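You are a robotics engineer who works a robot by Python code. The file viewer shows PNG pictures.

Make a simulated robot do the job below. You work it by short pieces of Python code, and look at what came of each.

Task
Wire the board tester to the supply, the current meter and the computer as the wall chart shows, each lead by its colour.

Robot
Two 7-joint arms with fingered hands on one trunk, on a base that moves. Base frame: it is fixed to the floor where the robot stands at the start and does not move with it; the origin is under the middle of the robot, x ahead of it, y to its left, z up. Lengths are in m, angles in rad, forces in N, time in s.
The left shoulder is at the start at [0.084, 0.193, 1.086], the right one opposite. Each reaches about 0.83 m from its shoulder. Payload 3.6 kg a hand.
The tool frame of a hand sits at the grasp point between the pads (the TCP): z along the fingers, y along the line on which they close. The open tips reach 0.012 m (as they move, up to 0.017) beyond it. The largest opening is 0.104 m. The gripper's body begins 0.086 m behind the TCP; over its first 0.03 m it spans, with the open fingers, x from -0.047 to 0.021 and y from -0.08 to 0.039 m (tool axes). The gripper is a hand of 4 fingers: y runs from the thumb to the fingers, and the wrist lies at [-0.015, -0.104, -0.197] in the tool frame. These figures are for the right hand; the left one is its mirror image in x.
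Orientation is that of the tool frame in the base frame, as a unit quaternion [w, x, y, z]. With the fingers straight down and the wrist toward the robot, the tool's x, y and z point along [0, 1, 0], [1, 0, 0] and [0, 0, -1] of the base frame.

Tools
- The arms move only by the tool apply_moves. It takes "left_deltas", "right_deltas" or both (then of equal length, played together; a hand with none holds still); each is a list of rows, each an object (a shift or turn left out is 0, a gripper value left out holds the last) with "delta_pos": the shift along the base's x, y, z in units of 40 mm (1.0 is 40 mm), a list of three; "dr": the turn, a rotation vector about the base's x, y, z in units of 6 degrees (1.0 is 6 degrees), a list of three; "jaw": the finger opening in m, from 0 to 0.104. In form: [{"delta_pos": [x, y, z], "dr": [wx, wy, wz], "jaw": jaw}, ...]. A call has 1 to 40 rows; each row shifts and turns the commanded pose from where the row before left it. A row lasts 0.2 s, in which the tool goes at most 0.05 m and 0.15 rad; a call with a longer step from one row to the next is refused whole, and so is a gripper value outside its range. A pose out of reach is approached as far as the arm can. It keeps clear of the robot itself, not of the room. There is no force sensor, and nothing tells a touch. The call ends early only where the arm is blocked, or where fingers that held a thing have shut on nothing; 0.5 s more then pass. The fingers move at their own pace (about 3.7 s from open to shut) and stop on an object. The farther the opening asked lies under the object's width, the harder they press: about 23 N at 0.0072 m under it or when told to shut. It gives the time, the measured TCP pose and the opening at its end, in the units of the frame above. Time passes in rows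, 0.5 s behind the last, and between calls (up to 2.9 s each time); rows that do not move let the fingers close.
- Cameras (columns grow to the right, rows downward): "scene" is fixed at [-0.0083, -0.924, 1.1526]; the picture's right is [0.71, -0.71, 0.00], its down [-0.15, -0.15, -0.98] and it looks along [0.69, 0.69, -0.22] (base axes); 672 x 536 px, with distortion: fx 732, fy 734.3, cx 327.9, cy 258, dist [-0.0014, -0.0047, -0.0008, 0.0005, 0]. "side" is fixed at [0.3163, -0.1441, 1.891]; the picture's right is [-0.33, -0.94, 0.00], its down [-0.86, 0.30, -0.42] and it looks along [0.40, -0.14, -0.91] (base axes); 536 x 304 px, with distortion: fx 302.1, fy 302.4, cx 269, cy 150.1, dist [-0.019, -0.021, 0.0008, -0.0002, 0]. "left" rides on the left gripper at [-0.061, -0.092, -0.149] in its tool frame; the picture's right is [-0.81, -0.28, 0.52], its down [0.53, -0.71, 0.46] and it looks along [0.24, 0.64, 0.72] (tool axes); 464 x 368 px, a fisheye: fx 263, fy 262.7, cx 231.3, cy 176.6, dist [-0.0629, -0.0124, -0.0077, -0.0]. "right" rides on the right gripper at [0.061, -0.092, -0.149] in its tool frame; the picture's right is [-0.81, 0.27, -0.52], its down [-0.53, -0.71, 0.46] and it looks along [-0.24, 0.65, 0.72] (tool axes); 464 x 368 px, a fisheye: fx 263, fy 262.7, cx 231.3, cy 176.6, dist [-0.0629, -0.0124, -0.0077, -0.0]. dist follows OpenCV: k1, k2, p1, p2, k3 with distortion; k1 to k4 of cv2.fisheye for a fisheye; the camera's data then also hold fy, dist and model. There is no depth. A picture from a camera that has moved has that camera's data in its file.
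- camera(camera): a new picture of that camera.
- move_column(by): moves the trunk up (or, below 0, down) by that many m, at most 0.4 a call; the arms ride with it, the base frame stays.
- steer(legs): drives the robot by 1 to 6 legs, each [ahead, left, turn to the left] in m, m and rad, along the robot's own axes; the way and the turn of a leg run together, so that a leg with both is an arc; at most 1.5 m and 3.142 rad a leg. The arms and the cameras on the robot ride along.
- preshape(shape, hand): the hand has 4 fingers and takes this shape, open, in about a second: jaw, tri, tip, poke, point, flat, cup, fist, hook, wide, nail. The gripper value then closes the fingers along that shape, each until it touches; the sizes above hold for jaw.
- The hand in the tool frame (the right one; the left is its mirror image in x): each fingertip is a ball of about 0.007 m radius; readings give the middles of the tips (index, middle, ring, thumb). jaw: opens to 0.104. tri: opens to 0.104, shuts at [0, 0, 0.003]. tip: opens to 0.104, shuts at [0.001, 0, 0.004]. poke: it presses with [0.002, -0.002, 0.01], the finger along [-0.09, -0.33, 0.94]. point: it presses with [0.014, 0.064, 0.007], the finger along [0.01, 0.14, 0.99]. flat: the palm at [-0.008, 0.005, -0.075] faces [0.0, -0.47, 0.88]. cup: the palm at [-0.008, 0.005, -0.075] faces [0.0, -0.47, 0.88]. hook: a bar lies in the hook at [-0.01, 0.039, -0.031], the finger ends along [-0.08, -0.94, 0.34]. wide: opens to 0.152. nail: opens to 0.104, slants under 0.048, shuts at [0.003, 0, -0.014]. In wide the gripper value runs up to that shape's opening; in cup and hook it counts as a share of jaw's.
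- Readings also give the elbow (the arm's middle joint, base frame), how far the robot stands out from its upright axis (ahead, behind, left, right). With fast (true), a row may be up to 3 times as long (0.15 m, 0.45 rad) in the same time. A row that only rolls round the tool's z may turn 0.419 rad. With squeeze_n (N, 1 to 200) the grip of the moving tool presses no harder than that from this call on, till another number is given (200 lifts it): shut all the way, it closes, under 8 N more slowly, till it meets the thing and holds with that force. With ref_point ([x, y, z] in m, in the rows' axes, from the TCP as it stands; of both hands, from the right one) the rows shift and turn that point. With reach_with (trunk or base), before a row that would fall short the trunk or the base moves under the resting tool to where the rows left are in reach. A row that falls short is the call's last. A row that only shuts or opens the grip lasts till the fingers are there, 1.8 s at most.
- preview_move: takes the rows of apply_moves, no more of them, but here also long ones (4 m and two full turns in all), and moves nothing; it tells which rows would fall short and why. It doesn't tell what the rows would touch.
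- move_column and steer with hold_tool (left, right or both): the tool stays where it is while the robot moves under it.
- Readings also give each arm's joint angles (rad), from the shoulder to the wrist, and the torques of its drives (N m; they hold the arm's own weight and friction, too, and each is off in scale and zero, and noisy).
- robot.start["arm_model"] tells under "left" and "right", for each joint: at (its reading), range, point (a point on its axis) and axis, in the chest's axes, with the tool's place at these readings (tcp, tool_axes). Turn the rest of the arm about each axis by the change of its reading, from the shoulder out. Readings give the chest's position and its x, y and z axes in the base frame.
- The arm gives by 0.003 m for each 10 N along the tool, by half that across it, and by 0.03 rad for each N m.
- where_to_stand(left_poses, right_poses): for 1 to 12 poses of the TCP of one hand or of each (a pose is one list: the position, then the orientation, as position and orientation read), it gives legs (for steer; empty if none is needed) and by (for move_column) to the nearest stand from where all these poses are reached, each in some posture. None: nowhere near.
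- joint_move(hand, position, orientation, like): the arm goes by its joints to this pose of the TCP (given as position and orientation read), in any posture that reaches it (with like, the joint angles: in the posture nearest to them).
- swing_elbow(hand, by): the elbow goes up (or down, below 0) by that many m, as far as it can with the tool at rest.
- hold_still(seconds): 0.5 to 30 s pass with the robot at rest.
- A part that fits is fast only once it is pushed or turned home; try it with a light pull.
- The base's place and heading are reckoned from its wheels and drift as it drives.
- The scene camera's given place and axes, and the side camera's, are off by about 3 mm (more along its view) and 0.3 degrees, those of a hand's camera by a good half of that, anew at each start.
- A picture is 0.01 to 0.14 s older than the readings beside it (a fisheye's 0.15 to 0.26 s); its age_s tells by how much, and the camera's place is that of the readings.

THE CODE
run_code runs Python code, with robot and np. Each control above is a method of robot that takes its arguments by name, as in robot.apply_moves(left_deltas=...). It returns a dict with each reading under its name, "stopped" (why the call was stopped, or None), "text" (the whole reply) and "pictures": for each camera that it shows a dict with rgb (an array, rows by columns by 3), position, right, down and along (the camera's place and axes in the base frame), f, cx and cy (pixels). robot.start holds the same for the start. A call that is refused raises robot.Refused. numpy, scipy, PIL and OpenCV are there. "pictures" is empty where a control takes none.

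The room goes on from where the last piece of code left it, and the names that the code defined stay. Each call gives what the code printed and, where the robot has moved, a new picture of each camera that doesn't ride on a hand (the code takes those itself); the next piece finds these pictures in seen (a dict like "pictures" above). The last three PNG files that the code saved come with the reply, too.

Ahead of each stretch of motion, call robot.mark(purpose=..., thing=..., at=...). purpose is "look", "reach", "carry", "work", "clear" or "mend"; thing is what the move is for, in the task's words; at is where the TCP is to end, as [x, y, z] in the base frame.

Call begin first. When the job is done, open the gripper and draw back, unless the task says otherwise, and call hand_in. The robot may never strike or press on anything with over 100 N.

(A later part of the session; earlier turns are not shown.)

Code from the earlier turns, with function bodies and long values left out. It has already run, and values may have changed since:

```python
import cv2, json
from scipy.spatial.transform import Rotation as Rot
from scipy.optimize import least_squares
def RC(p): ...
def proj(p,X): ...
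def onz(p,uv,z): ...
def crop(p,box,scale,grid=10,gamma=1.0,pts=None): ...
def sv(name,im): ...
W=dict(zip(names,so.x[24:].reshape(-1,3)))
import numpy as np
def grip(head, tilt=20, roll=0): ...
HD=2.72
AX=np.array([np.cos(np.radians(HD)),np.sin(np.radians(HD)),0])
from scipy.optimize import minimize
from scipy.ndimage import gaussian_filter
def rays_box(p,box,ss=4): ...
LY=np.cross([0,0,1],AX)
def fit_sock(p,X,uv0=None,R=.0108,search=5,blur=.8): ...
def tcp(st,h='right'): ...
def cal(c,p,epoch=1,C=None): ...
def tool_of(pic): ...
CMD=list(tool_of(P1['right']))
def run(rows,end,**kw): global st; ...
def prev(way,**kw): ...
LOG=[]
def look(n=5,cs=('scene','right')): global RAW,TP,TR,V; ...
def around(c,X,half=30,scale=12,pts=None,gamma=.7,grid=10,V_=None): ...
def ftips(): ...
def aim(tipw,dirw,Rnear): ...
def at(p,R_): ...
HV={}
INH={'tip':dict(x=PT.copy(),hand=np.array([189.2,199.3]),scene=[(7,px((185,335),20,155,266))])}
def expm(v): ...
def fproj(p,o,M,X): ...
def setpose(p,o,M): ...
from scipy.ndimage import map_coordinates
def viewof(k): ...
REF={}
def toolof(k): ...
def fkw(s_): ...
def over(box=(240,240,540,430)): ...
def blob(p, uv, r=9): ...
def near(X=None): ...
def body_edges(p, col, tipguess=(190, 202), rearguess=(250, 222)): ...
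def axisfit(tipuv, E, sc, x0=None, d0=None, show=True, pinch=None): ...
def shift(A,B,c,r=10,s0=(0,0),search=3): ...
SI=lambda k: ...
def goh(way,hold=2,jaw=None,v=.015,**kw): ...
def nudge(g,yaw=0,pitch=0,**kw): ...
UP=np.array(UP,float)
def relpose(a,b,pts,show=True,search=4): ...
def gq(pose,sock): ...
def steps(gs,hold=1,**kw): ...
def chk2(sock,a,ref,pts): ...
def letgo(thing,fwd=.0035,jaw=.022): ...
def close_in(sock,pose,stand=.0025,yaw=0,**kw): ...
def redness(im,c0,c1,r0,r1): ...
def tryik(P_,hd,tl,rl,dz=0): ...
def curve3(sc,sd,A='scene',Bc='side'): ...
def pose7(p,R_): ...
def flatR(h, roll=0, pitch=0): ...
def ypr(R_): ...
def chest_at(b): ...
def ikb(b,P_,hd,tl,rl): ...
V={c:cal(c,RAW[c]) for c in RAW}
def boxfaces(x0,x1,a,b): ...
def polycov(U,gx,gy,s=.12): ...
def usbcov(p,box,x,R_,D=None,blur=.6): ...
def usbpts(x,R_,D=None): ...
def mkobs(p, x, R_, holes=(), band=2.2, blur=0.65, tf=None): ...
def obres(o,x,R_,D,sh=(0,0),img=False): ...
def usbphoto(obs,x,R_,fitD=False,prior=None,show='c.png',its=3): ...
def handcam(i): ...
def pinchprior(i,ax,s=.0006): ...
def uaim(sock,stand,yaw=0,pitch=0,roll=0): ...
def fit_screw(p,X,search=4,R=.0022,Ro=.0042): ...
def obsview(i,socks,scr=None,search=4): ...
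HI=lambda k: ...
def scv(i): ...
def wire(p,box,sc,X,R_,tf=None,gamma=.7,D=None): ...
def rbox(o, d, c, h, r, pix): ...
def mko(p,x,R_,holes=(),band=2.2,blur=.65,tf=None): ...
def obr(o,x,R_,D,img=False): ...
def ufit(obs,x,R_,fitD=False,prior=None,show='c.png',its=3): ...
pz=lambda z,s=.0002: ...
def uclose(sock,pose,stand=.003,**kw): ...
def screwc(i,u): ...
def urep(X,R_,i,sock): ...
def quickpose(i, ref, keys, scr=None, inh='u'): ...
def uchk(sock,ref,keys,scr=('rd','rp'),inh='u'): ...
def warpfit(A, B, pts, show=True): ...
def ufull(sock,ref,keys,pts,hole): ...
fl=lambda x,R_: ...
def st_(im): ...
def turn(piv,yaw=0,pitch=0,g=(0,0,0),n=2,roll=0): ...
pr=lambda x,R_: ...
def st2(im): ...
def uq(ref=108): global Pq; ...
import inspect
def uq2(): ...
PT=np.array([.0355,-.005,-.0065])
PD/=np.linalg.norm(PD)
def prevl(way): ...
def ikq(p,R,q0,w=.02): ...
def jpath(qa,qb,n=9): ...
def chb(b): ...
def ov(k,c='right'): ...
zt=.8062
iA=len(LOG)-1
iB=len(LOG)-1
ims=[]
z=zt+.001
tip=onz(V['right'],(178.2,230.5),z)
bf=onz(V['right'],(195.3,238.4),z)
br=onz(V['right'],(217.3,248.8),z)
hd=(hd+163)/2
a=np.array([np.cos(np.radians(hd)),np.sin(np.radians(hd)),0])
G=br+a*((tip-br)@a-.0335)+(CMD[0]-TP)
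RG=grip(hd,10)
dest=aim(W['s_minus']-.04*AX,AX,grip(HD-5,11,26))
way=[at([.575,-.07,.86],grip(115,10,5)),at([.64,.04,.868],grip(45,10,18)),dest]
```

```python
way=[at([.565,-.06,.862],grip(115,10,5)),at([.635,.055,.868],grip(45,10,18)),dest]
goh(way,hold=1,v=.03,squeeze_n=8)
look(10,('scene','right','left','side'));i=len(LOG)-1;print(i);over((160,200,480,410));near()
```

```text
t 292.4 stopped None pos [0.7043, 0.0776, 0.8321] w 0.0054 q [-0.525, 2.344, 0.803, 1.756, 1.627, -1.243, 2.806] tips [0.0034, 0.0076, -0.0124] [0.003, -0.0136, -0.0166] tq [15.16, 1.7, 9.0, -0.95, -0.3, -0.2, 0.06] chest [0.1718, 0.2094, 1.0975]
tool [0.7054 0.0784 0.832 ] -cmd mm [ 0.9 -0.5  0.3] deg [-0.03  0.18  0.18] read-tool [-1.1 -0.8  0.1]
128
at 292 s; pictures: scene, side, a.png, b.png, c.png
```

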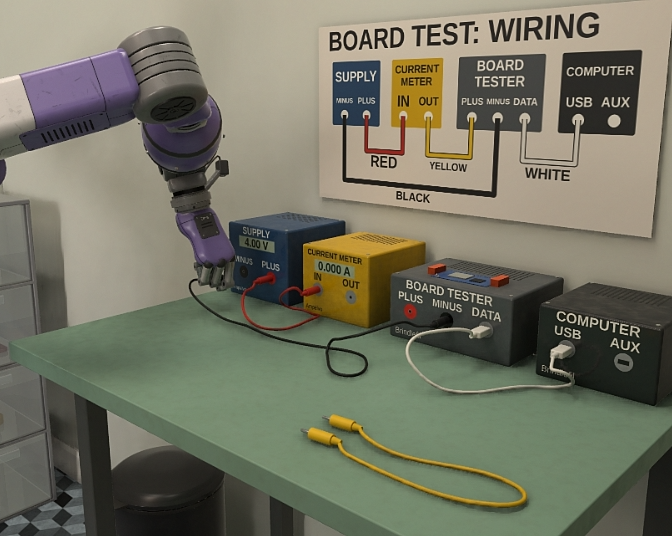

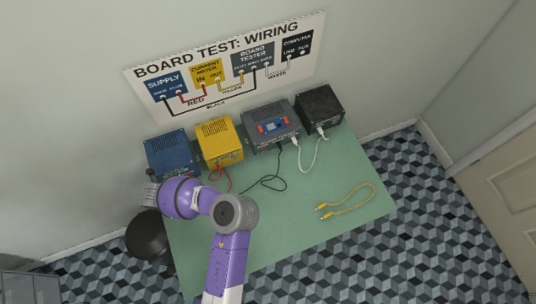

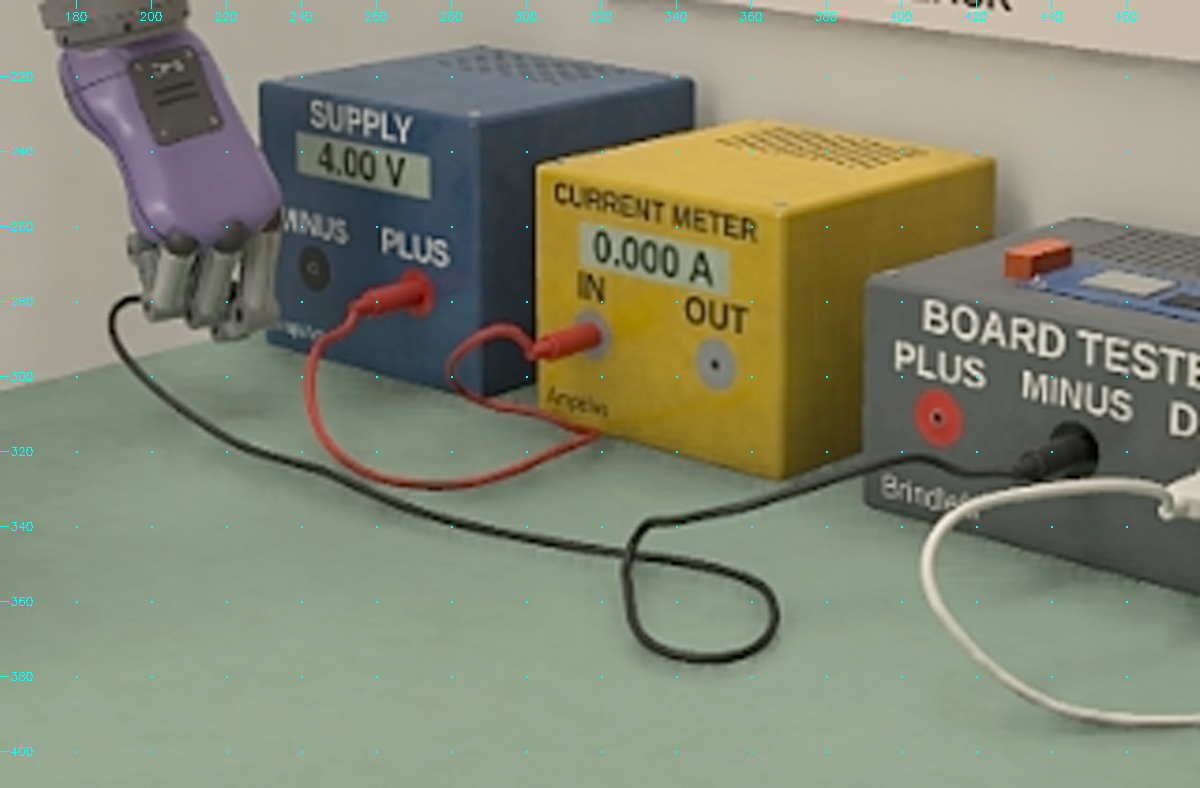

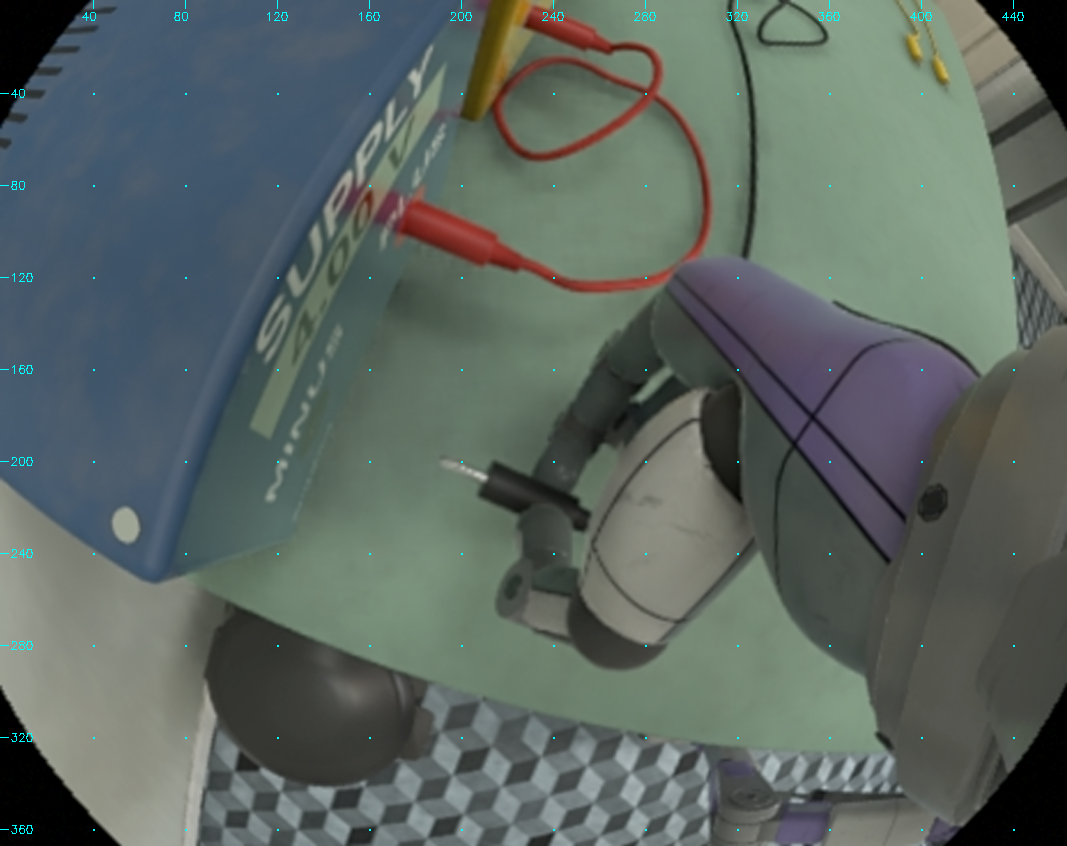

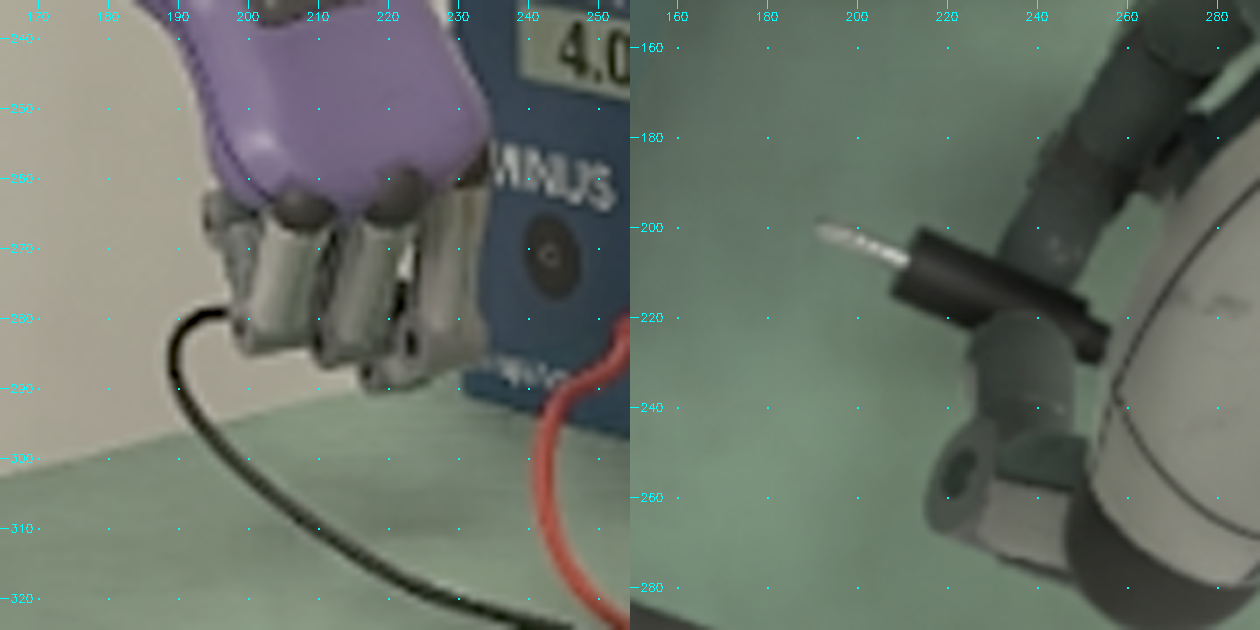

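```python
look(24,('scene','right','left','side'));i=len(LOG)-1;print(i)
T=TP+TR@PT
print({c:proj(V[c],np.array([T,W['s_minus']])) for c in V},V['left']['position'],V['right']['position'])
sv('a.png',np.hstack([around('left',T,20,16,gamma=.6,grid=5),around('side',T,20,16,gamma=.6,grid=5)]))
sv('b.png',crop(V['scene'],(190,255,255,295),18,5,.5,proj(V['scene'],np.array([T,T-.014*TR@PD,T-.0417*TR@PD,T-.052*TR@PD]))))
sv('c.png',crop(V['right'],(90,150,265,245),7,10,.5,proj(V['right'],W['s_minus'][None])))
```

```text
tool [0.7054 0.0784 0.832 ] -cmd mm [ 0.9 -0.5  0.3] deg [-0.03  0.18  0.18] read-tool [-1.1 -0.8  0.1]
129
{'scene': array([[226.3499, 275.0556],
       [243.2551, 271.1414]]), 'right': array([[190.4395, 200.9668],
       [135.0098, 179.0097]]), 'left': array([[449.9886,  71.41  ],
       [440.2191,  61.1845]]), 'side': array([[173.1996, 190.9755],
       [170.4154, 181.4676]])} [0.3965 0.4242 1.2254] [0.7467 0.0925 1.0132]
at 292 s; pictures: a.png, b.png, c.png
```

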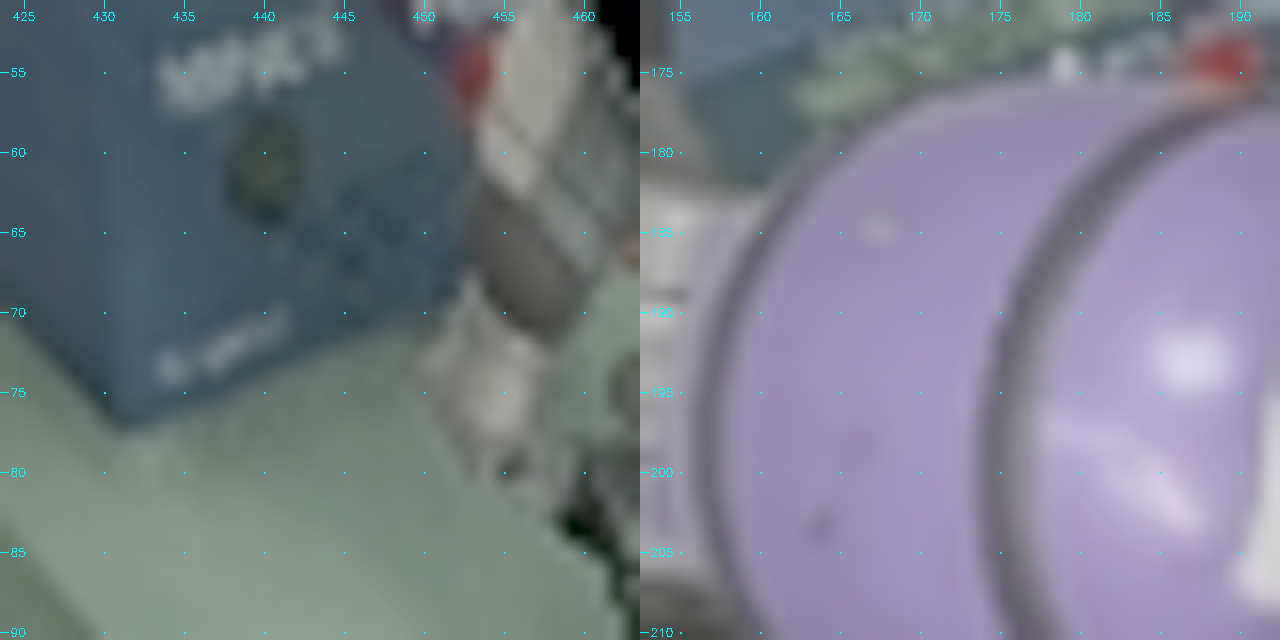

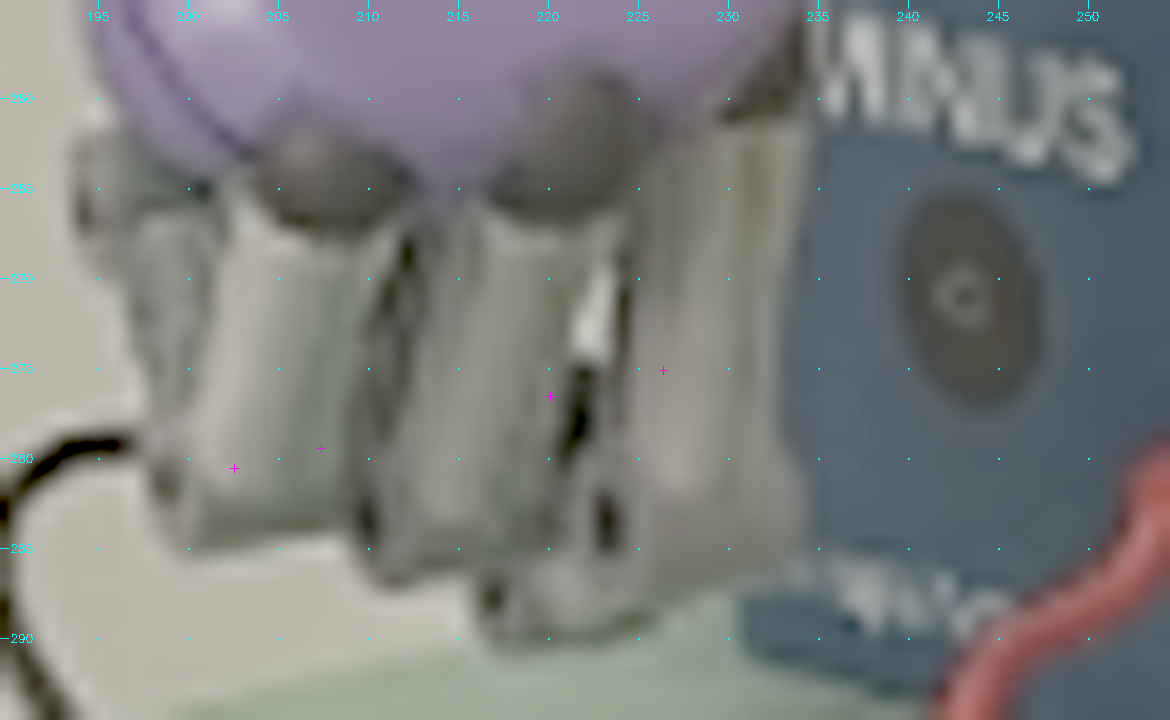

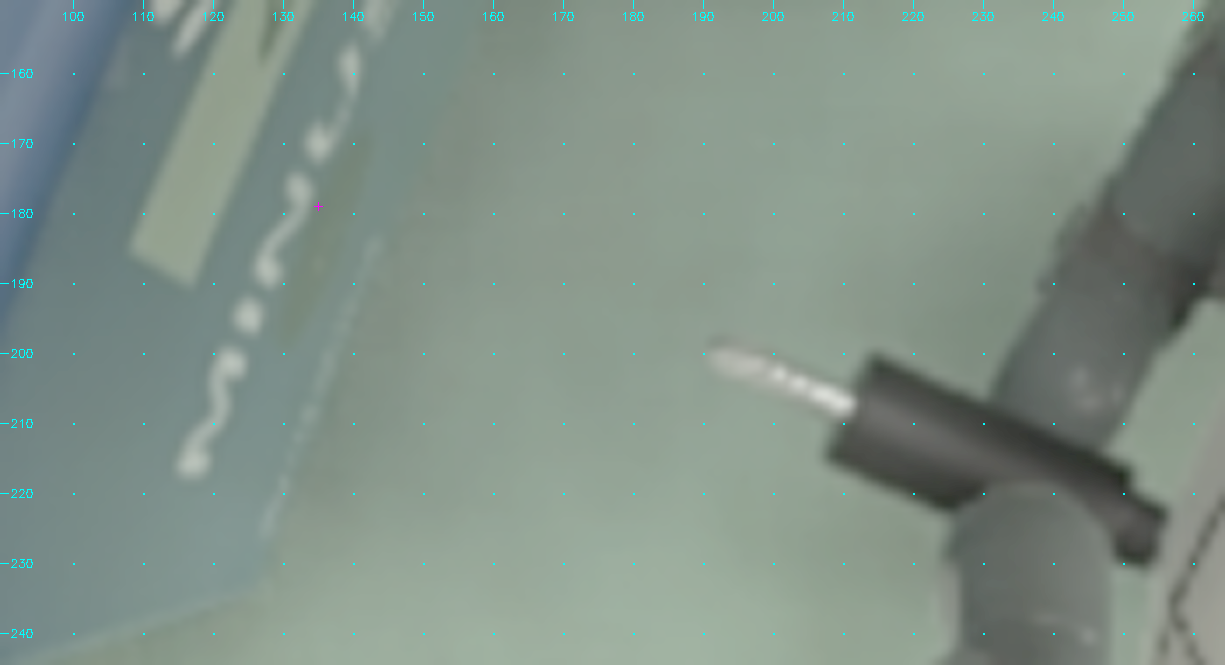

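```python
print({k:np.round(W[k],4).tolist() for k in W if W[k][1]>-.22 and W[k][0]>.7})
print(REF);print({k:list(HV[k]['ob']) for k in(40,41,42,43,44,45,51,52,53)})
print({k:h.get('scene') for k,h in INH.items() if k in('pipA','kn52')},[LOG[k][0]['right_fingertips'][0] for k in(41,43,52,53,129)])
sv('a.png',np.hstack([crop(HI(k),(0,0,300,300),2.1,20,.6) for k in(53,129)]))
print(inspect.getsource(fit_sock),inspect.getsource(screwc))
```

```text
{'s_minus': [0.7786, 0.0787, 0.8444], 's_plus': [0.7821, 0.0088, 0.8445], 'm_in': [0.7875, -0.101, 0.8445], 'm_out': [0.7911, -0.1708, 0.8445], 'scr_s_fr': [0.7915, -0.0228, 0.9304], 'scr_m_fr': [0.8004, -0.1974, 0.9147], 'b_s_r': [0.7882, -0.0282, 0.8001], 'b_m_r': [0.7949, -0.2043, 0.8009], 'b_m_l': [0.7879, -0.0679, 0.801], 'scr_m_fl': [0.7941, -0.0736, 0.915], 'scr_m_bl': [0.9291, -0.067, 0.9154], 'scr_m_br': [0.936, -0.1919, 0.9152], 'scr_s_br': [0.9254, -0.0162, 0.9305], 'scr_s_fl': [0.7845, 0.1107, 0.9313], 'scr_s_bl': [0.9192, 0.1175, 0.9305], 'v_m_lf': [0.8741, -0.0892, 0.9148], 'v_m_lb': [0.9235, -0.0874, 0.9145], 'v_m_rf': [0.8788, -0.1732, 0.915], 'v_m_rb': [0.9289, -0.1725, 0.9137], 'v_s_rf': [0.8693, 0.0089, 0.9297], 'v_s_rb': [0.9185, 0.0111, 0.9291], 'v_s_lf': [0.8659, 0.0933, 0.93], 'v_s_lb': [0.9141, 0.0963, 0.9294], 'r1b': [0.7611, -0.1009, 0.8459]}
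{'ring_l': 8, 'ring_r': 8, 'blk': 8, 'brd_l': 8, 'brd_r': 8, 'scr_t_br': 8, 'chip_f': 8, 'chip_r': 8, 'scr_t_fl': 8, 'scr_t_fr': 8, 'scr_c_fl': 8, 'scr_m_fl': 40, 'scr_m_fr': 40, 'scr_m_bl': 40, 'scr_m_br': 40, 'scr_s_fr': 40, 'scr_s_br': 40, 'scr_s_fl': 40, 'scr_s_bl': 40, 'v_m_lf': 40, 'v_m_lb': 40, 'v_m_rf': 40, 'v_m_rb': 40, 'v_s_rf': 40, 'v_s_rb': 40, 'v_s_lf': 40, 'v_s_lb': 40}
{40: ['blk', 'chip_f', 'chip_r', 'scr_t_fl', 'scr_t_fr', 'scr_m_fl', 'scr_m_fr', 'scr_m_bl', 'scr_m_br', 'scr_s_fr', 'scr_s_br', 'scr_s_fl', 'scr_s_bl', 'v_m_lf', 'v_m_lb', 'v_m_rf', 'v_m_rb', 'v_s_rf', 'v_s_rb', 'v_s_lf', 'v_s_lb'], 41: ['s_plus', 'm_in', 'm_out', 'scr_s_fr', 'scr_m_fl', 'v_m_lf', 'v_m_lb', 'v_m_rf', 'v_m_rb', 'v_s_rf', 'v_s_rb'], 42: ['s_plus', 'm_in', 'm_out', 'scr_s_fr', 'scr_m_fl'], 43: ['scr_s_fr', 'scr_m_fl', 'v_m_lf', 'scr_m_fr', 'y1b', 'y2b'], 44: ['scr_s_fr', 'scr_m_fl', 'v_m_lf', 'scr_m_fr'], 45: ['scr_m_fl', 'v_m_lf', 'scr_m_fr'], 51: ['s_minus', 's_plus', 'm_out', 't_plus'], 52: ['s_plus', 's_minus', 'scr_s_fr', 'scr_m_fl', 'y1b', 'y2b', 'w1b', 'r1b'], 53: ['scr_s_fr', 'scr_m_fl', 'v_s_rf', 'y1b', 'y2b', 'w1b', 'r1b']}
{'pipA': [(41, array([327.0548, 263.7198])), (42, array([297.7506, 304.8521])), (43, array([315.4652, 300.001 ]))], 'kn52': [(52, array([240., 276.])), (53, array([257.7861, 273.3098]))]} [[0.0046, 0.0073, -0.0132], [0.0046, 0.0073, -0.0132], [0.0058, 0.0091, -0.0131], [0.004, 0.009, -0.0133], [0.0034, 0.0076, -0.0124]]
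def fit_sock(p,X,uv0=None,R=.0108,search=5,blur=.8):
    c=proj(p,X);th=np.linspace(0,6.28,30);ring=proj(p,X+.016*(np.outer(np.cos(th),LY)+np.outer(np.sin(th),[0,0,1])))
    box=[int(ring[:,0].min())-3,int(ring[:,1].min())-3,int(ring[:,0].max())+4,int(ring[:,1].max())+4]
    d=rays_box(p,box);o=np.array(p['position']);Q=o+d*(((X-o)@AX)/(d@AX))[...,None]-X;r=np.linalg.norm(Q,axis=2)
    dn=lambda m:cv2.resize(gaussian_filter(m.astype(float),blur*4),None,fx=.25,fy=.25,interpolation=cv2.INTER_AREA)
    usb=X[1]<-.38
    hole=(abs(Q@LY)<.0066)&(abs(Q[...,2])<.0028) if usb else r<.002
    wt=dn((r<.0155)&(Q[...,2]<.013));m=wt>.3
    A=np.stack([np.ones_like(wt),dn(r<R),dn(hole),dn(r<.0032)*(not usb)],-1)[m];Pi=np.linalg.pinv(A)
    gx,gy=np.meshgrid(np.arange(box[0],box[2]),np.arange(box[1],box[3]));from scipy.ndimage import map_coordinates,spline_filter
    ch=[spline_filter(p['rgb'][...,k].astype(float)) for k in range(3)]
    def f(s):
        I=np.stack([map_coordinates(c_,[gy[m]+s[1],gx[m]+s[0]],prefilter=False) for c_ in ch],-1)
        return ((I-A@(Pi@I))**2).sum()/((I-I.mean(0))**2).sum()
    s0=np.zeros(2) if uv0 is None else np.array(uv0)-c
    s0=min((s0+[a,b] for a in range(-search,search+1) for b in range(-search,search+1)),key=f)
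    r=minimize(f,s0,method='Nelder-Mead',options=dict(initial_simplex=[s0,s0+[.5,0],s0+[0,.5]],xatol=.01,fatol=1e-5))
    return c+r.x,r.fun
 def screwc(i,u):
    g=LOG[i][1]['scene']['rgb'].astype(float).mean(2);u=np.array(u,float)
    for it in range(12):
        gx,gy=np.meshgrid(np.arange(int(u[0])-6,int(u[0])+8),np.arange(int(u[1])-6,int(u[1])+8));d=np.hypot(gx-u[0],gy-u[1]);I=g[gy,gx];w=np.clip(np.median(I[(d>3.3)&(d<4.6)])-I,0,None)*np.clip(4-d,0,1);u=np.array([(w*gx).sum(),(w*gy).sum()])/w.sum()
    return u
at 292 s; pictures: a.png
```

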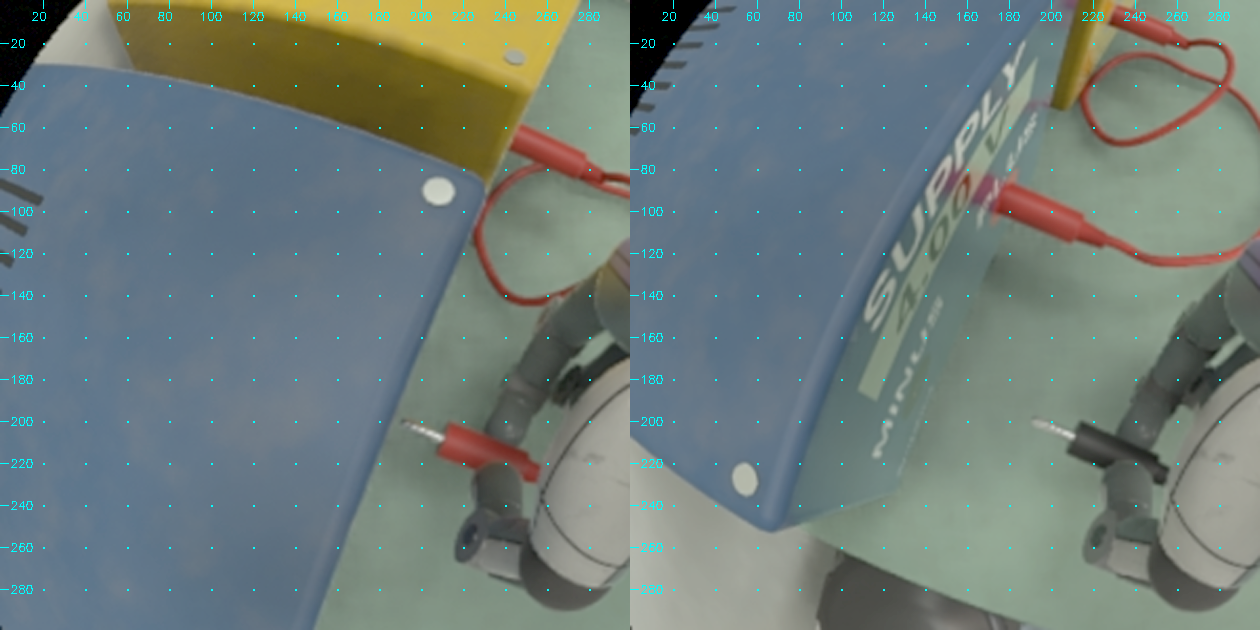

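```python
def face(p,X,yr=(-.04,.04),zr=(-.03,.04),res=.0002,st_=True):
    ys=np.arange(yr[1],yr[0],-res);zs=np.arange(zr[1],zr[0],-res);Z,Y=np.meshgrid(zs,ys,indexing='ij');Q=X+Y[...,None]*LY+Z[...,None]*UP
    uv=proj(p,Q.reshape(-1,3)).reshape(*Y.shape,2).astype(np.float32);im=cv2.remap(p['rgb'].astype(np.float32),uv[...,0],uv[...,1],cv2.INTER_CUBIC)
    if st_:
        m=np.median(im.reshape(-1,3),0);im=(im-m)*st_+110
    im=np.clip(im,0,255).astype(np.uint8).copy();c=(int(yr[1]/res),int(zr[1]/res));cv2.circle(im,c,int(.0108/res),(255,0,255),1);return im
p129=cal('right',LOG[129][1]['right'])
sv('a.png',np.vstack([np.hstack([face(viewof(51),W['s_minus'],st_=1.5),face(viewof(52),W['s_minus'],st_=4),face(p129,W['s_minus'],st_=5)]),np.hstack([face(scv(122),W['s_minus'],st_=1.5),face(cal('right',LOG[124][1]['right']),W['s_minus'],st_=1.5),face(cal('left',LOG[124][1]['left']),W['s_minus'],st_=1.5)])]))
ob=obsview(129,['s_minus'],['scr_s_fl'],search=7);print(fit_sock(p129,W['s_minus']),proj(p129,W['s_minus']))
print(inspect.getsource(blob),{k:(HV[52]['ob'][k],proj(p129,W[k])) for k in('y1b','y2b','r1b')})
```

```text
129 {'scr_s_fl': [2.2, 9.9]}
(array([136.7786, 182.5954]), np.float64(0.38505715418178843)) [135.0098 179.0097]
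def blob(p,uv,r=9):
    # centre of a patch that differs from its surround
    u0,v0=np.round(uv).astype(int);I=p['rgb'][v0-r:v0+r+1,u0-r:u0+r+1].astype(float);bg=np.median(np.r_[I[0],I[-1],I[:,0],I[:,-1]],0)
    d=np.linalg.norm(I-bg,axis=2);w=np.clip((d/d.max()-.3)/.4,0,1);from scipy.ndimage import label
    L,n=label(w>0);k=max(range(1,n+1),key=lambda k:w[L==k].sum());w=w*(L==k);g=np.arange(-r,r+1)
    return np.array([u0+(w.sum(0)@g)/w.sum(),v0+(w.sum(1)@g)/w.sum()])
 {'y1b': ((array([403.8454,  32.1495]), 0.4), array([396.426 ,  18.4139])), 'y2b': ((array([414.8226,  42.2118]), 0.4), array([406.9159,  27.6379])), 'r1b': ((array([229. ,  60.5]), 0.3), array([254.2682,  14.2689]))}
at 292 s; pictures: a.png
```

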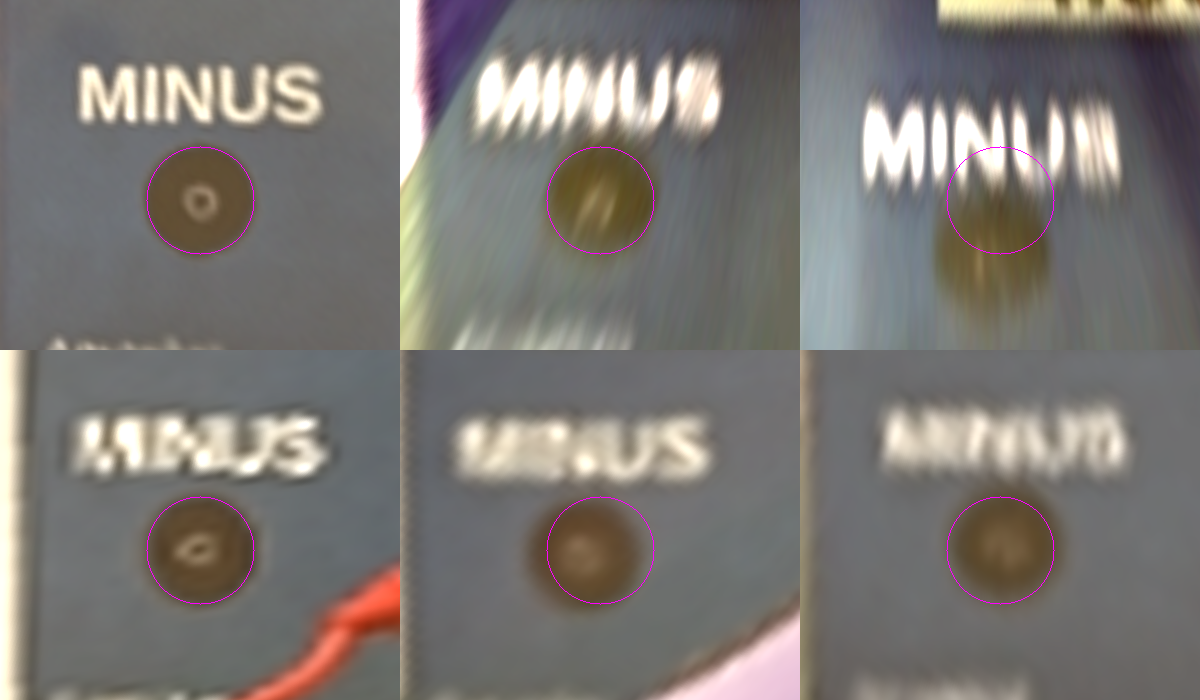

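```python
def facematch(pt_,p,X,hy,hz,search=6,blur=.7,s0=(0,0)):
    # texture of the face from view pt_, drawn into view p; returns where X lies in p
    C=proj(p,np.array([X+a*hy*LY+b*hz*UP for a in(-1,0,1) for b in(-1,0,1)]));box=[int(C[:,0].min())-4,int(C[:,1].min())-4,int(C[:,0].max())+5,int(C[:,1].max())+5]
    d=rays_box(p,box);o=np.array(p['position']);Q=o+d*(((X-o)@AX)/(d@AX))[...,None]
    uv=proj(pt_,Q.reshape(-1,3)).reshape(*Q.shape[:2],2).astype(np.float32);T=cv2.remap(pt_['rgb'].astype(np.float32),uv[...,0],uv[...,1],cv2.INTER_LINEAR)
    dn=lambda m:cv2.resize(gaussian_filter(m.astype(float),blur*4),None,fx=.25,fy=.25,interpolation=cv2.INTER_AREA)
    m=dn((abs((Q-X)@LY)<hy)&(abs((Q-X)[...,2])<hz))>.5;gx,gy=np.meshgrid(np.arange(box[0],box[2]),np.arange(box[1],box[3]))
    A=np.stack([np.ones(m.shape),gx-gx.mean(),gy-gy.mean()]+[dn(T[...,k]) for k in range(3)],-1)[m];Pi=np.linalg.pinv(A);Pi0=np.linalg.pinv(A[:,:3])
    from scipy.ndimage import spline_filter
    chn=[spline_filter(p['rgb'][...,k].astype(float)) for k in range(3)]
    def f(s):
        I=np.stack([map_coordinates(c_,[gy[m]+s[1],gx[m]+s[0]],prefilter=False) for c_ in chn],-1);return ((I-A@(Pi@I))**2).sum()/((I-A[:,:3]@(Pi0@I))**2).sum()
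    s0=min((np.array(s0,float)+[a,b] for a in range(-search,search+1) for b in range(-search,search+1)),key=f)
    r=minimize(f,s0,method='Nelder-Mead',options=dict(initial_simplex=[s0,s0+[.5,0],s0+[0,.5]],xatol=.01,fatol=1e-5));return proj(p,X)+r.x,r.fun
S0=W['s_minus'];p51=viewof(51)
sv('a.png',np.hstack([face(p51,S0,(-.11,.04),(-.045,.09),.00025,1.5),face(p129,S0,(-.11,.04),(-.045,.09),.00025,2)]))
FE=[]
for nm_,X,hy,hz in(('disc',S0+.008*UP,.028,.023),('MINUS',S0+.021*UP,.028,.011),('disp',S0+.052*UP+.003*LY,.016,.016),('SUP',S0+.072*UP-.004*LY,.014,.011),('LY',S0+.072*UP-.06*LY,.014,.011),('V',S0+.052*UP-.07*LY,.016,.016)):
    u,e=facematch(p51,p129,X,hy,hz,8);print(nm_,np.round(u,2),np.round(u-proj(p129,X),2),round(e,3));FE.append((nm_,X,u,e))
for k in('y1b','y2b'): u=blob(p129,proj(p129,W[k])+[1,2],8);print(k,u,u-proj(p129,W[k]))
```

```text
disc [134.64 182.41] [1.27 5.37] 0.083
MINUS [131.66 178.78] [1.3  5.39] 0.053
disp [119.9  174.46] [1.68 6.87] 0.065
SUP [105.63 138.48] [-10.6   -2.57] 0.197
LY [166.52  34.71] [-9.47 -2.58] 0.251
V [183.17  51.96] [1.3  4.72] 0.078
y1b [396.6159  20.3986] [0.1899 1.9847]
y2b [407.7165  30.7148] [0.8006 3.0769]
at 292 s; pictures: a.png
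```

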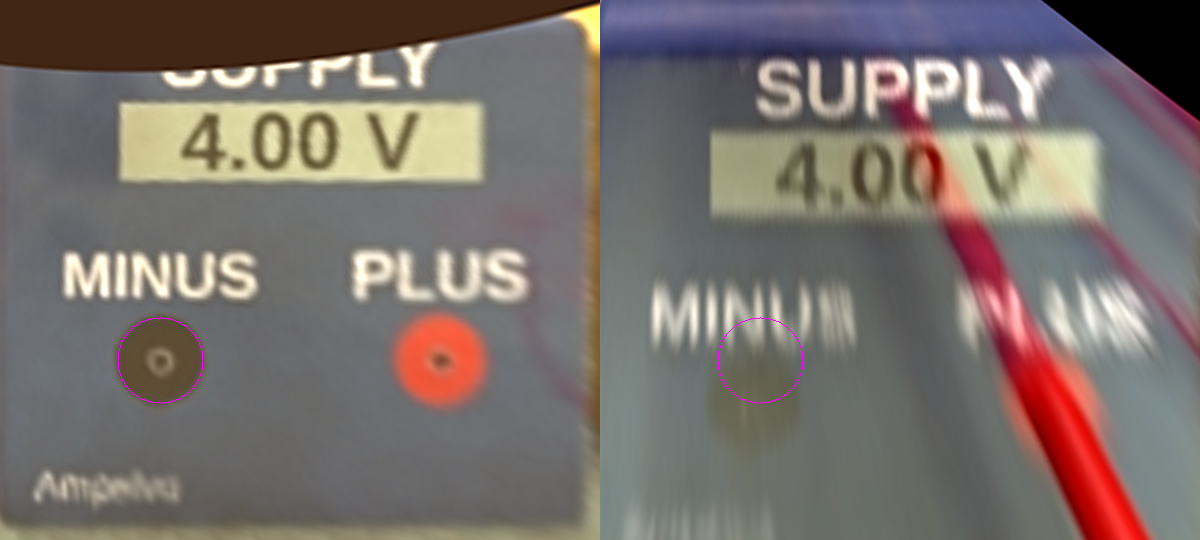

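```python
def camof(tp,tr,pic):
    hc=handcam(129);return setpose(pic,tp+tr@np.array(hc['position']),tr@RC(hc))
HC=handcam(129);HCo=np.array(HC['position']);HCM=RC(HC)
def camof(pose,i): return setpose(LOG[i][1]['right'],pose[0]+pose[1]@HCo,pose[1]@HCM)
def mappose(i,hob,sob=(),off=np.zeros(3),sxy=.004,syaw=.008,show=True):
    a=tool_of(LOG[i][1]['right']);b=tcp(LOG[i][0]);c=fkw(LOG[i][0]);p0=(a[0]+b[0]+.5*c[0])/2.5+off;R0=expm(Rot.from_matrix(b[1]@a[1].T).as_rotvec()/2)@a[1];ps=scv(i);pic=LOG[i][1]['right']
    X=np.array([o[0] for o in hob]);U=np.array([o[1] for o in hob]);S=np.array([o[2] for o in hob])[:,None]
    def f(v):
        tp=p0+v[:3];tr=expm(v[3:])@R0
        return np.concatenate([((fproj(pic,tp+tr@HCo,tr@HCM,X)-U)/S).ravel()]+[(proj(ps,tp+tr@x)-u)/s for x,u,s in sob]+[v/[sxy,sxy,.0009,.004,.004,syaw]])
    r=least_squares(f,np.zeros(6),x_scale=.001,loss='soft_l1',f_scale=2);sd=np.sqrt(np.diag(np.linalg.inv(r.jac.T@r.jac)))
    if show: print(i,'d',np.round(r.x*1e3,1),'sd',np.round(sd*1e3,2),'res',np.round(f(r.x),1))
    return p0+r.x[:3],expm(r.x[3:])@R0
hob=[(X,u,.25) for n,X,u,e in FE if n in('disc','disp','V')]+[(W['scr_s_fl'],ob['scr_s_fl'][0],1.0)]+[(W[k],blob(p129,proj(p129,W[k])+[1,2],8),.6) for k in('y1b','y2b')]
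P129=mappose(129,hob)
for k in('pipA','kn52'): print(k,proj(scv(129),P129[0]+P129[1]@INH[k]['x']))
ims=[]
for k in(52,53,129):
    P_=P129 if k==129 else toolof(k);u=np.round(proj(scv(k),P_[0])).astype(int);print(k,P_[0],np.round(np.degrees(Rot.from_matrix(P_[1]@P129[1].T).as_rotvec()),1))
    ims.append(crop(scv(k),(u[0]-35,u[1]-75,u[0]+28,u[1]+10),7,10,.55,proj(scv(k),np.array([P_[0]+P_[1]@INH[n]['x'] for n in('pipA','kn52')]))))
sv('a.png',np.hstack(ims))
```

```text
129 d [ 3.2 -2.5  0.1 -4.7  0.4  0.8] sd [0.18 0.18 0.36 2.3  2.52 1.5 ] res [-0.4 -0.3 -0.2  0.3  0.6  0.3  0.2 -0.7  0.8 -0.  -0.3 -1.8  0.8 -0.6  0.1 -1.2  0.1  0.1]
pipA [223.3738 283.4832]
kn52 [213.3832 267.2906]
52 [0.7083 0.0093 0.8319] [ 1.9 -0.1 -0.3]
53 [0.7451 0.0115 0.8307] [ 2.3 -1.4  0.5]
129 [0.7075 0.0756 0.8322] [0. 0. 0.]
at 292 s; pictures: a.png
```

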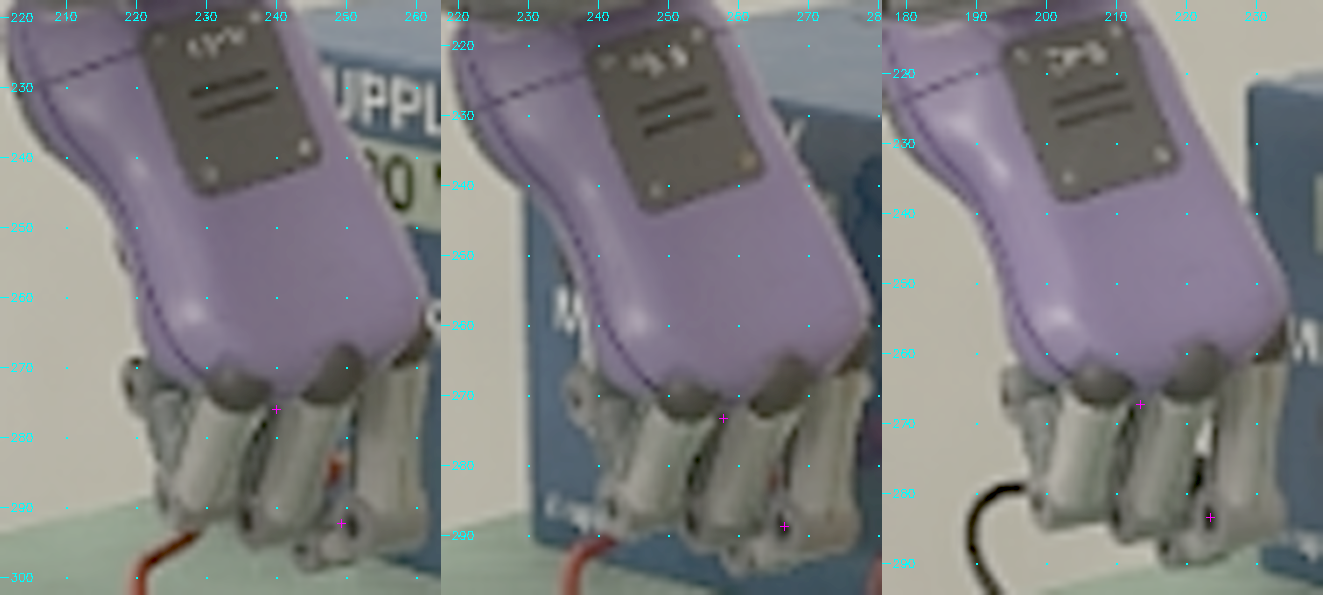

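```python
def cylwire(p,box,sc,T,d,gamma=.5,cols=((255,0,255),)):
    im=crop(p,box,sc,5,gamma)
    for T_,d_,col in zip(np.atleast_2d(T),np.atleast_2d(d),cols):
        e1=np.cross(d_,T_-p['position']);e1/=np.linalg.norm(e1);e2=np.cross(d_,e1);th=np.linspace(0,6.284,40);ring=np.outer(np.cos(th),e1)+np.outer(np.sin(th),e2)
        for s0,s1,r0,r1 in((.014,.0417,.0055,.0055),(0,.014,.0013,.0014),(.0417,.0515,.004,.003)):
            U=(proj(p,np.r_[T_-s0*d_+r0*ring,T_-s1*d_+r1*ring])-box[:2]+.5)*sc-.5;cv2.polylines(im,[cv2.convexHull(np.round(U).astype(np.int32))],True,col,1)
    return im
E=body_edges(p129,'black',(191,200),(253,226.5));tipuv=np.array([190.7,200.1])
PT,PD=axisfit(tipuv,E,[])
tp,tr=P129;print(gq(P129,'s_minus'))
rv=(PT-HCo)/np.linalg.norm(PT-HCo);m_=PT-.033*PD
Ts=[PT+rv*k for k in(-.002,0,.002)];Ds=[(t-m_)/np.linalg.norm(t-m_) for t in Ts]
sv('a.png',cylwire(scv(129),(192,264,232,290),30,tp+np.array(Ts)@tr.T,np.array(Ds)@tr.T,cols=((255,0,0),(255,0,255),(0,0,255))))
sv('b.png',cylwire(camof(P129,129),(184,190,264,236),15,tp+tr@PT,tr@PD))
print(LOG[129][1]['scene']['rgb'][268:284,218:226].mean(2).round())
```

```text
PT [36.13 -5.95 -9.28] PD [ 0.983 -0.09   0.159] R 5.6 sd [0.93 2.99 4.75 4.89 8.14 0.12] stick 33.5 res [ 0.2 -0.4] [ 0.   0.  -0.1  0.3 -0.2]
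socket-tip (ahead,left,up) [36.95  3.67 -3.35] dir deg [-0.5  1.4]
[ 0.037   0.0037 -0.0034]
[[ 92.  80.  78.  57.  62.  72.  41.  33.]
 [ 79.  68.  60.  58.  60.  72.  24.  35.]
 [ 75.  69.  57.  54.  59. 108.  35.  38.]
 [ 74.  68.  51.  48.  80. 128.  15.  45.]
 [ 75.  67.  54.  52. 120. 119.  16.  58.]
 [ 72.  62.  53.  58. 151. 109.  19.  63.]
 [ 70.  61.  50.  60. 100.  99.  26.  67.]
 [ 67.  59.  58.  37.  15.  45.  30.  70.]
 [ 67.  52.  60.  29.  10.  33.  36.  76.]
 [ 65.  51.  58.  18.   6.  43.  41.  79.]
 [ 60.  55.  59.  15.   1.  43.  44.  82.]
 [ 50.  53.  42.   5.  14.  51.  62.  83.]
 [ 53.  51.  38.  13.  50.  55.  58.  78.]
 [ 54.  53.  40.  34.  62.  57.  59.  70.]
 [ 50.  51.  39.  41.  58.  25.  49.  67.]
 [ 42.  37.  28.  49.  60.   7.  30.  69.]]
at 292 s; pictures: a.png, b.png
```

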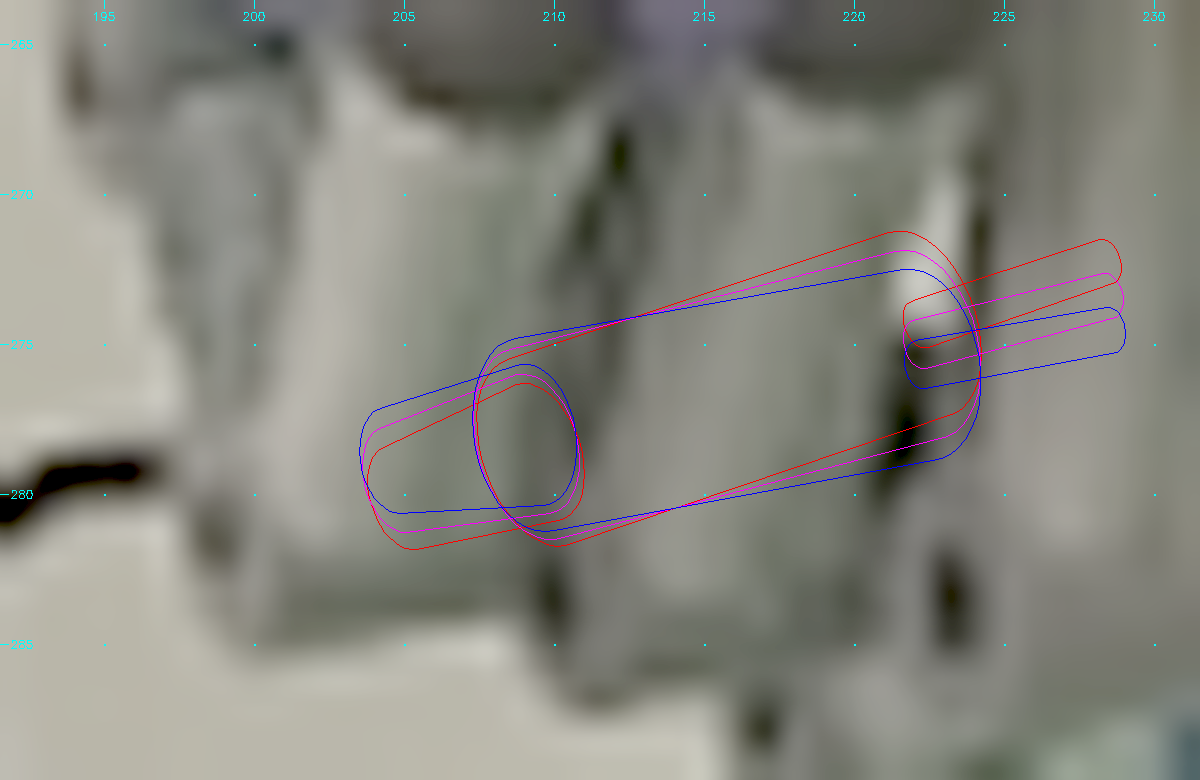

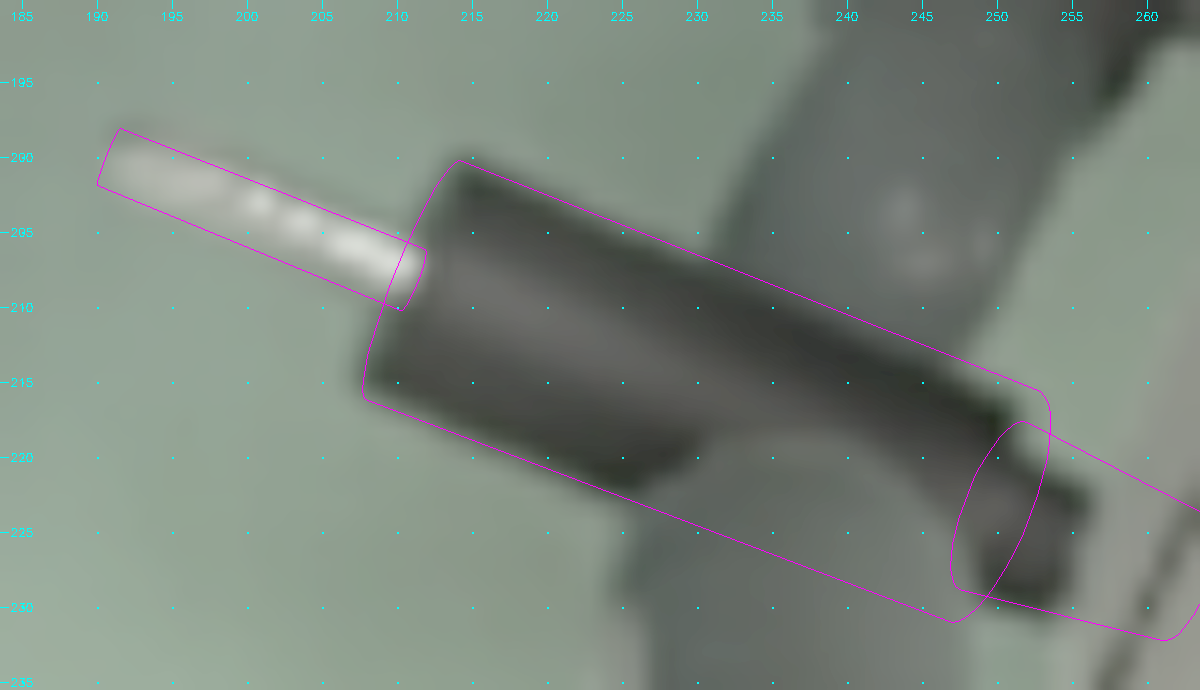

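```python
off=np.array([.0034,-.0033,-.0005])
def rdpose(i,off=off):
    a=tool_of(LOG[i][1]['right']);b=tcp(LOG[i][0]);c=fkw(LOG[i][0]);return (a[0]+b[0]+.5*c[0])/2.5+off,expm(Rot.from_matrix(b[1]@a[1].T).as_rotvec()/2)@a[1]
P125,P126,P127=rdpose(125),rdpose(126),rdpose(127)
for k,P_ in((125,P125),(126,P126),(127,P127)):
    x=np.array([-.008,-.04,-.045]);print(k,P_[0],proj(scv(k),P_[0]+P_[1]@x),proj(scv(k),P_[0]+P_[1]@LOG[k][0]['right_fingertips'][0]))
print(shift(SI(125),SI(126),(199,305),6,(2,28)),shift(SI(126),SI(127),(215,320),7,(0,-18)),shift(SI(126),SI(127),(199,325),6,(0,-18)))
c6=camof(P126,126);E6=body_edges(c6,'black',(192.5,197),(253,226.5))
t6=onz(c6,(192.3,196.8),.8062);mid=onz(c6,(E6[0][:13].mean(0)+E6[1].mean(0))/2,.8062);d6=(t6-mid)/np.linalg.norm(t6-mid)
PT6,PD6=P126[1].T@(t6-P126[0]),P126[1].T@d6;print(PT6,PD6,'at pinch',PT6-.033*PD6,np.array(LOG[127][0]['right_fingertips'])[[0,3]].mean(0))
sv('a.png',np.hstack([cylwire(scv(126),(176,346,216,370),16,t6,d6),cylwire(scv(127),(176,328,216,352),16,P127[0]+P127[1]@PT6,P127[1]@PD6)]))
sv('b.png',np.vstack([cylwire(camof(P_,k),(184,190,264,236),11,P_[0]+P_[1]@PT6,P_[1]@PD6) for k,P_ in((126,P126),(127,P127))]))
```

```text
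125 [ 0.5439 -0.1299  0.8312] [223.1464 310.9475] [198.3539 322.062 ]
126 [ 0.5443 -0.1383  0.7926] [228.2703 340.5407] [203.266  350.7034]
127 [ 0.5433 -0.1379  0.8173] [226.766  322.5268] [202.9407 334.4373]
(array([ 4.514, 27.523]), np.float64(0.9507600798745518)) (array([ -1.5023, -18.6148]), np.float64(0.8955337973225569)) (array([ -0.6941, -14.627 ]), np.float64(0.9616217844781858))
[ 0.0358 -0.0022 -0.0076] [0.9851 0.0175 0.171 ] at pinch [ 0.0033 -0.0028 -0.0132] [ 0.0034 -0.002  -0.0149]
at 292 s; pictures: a.png, b.png
```

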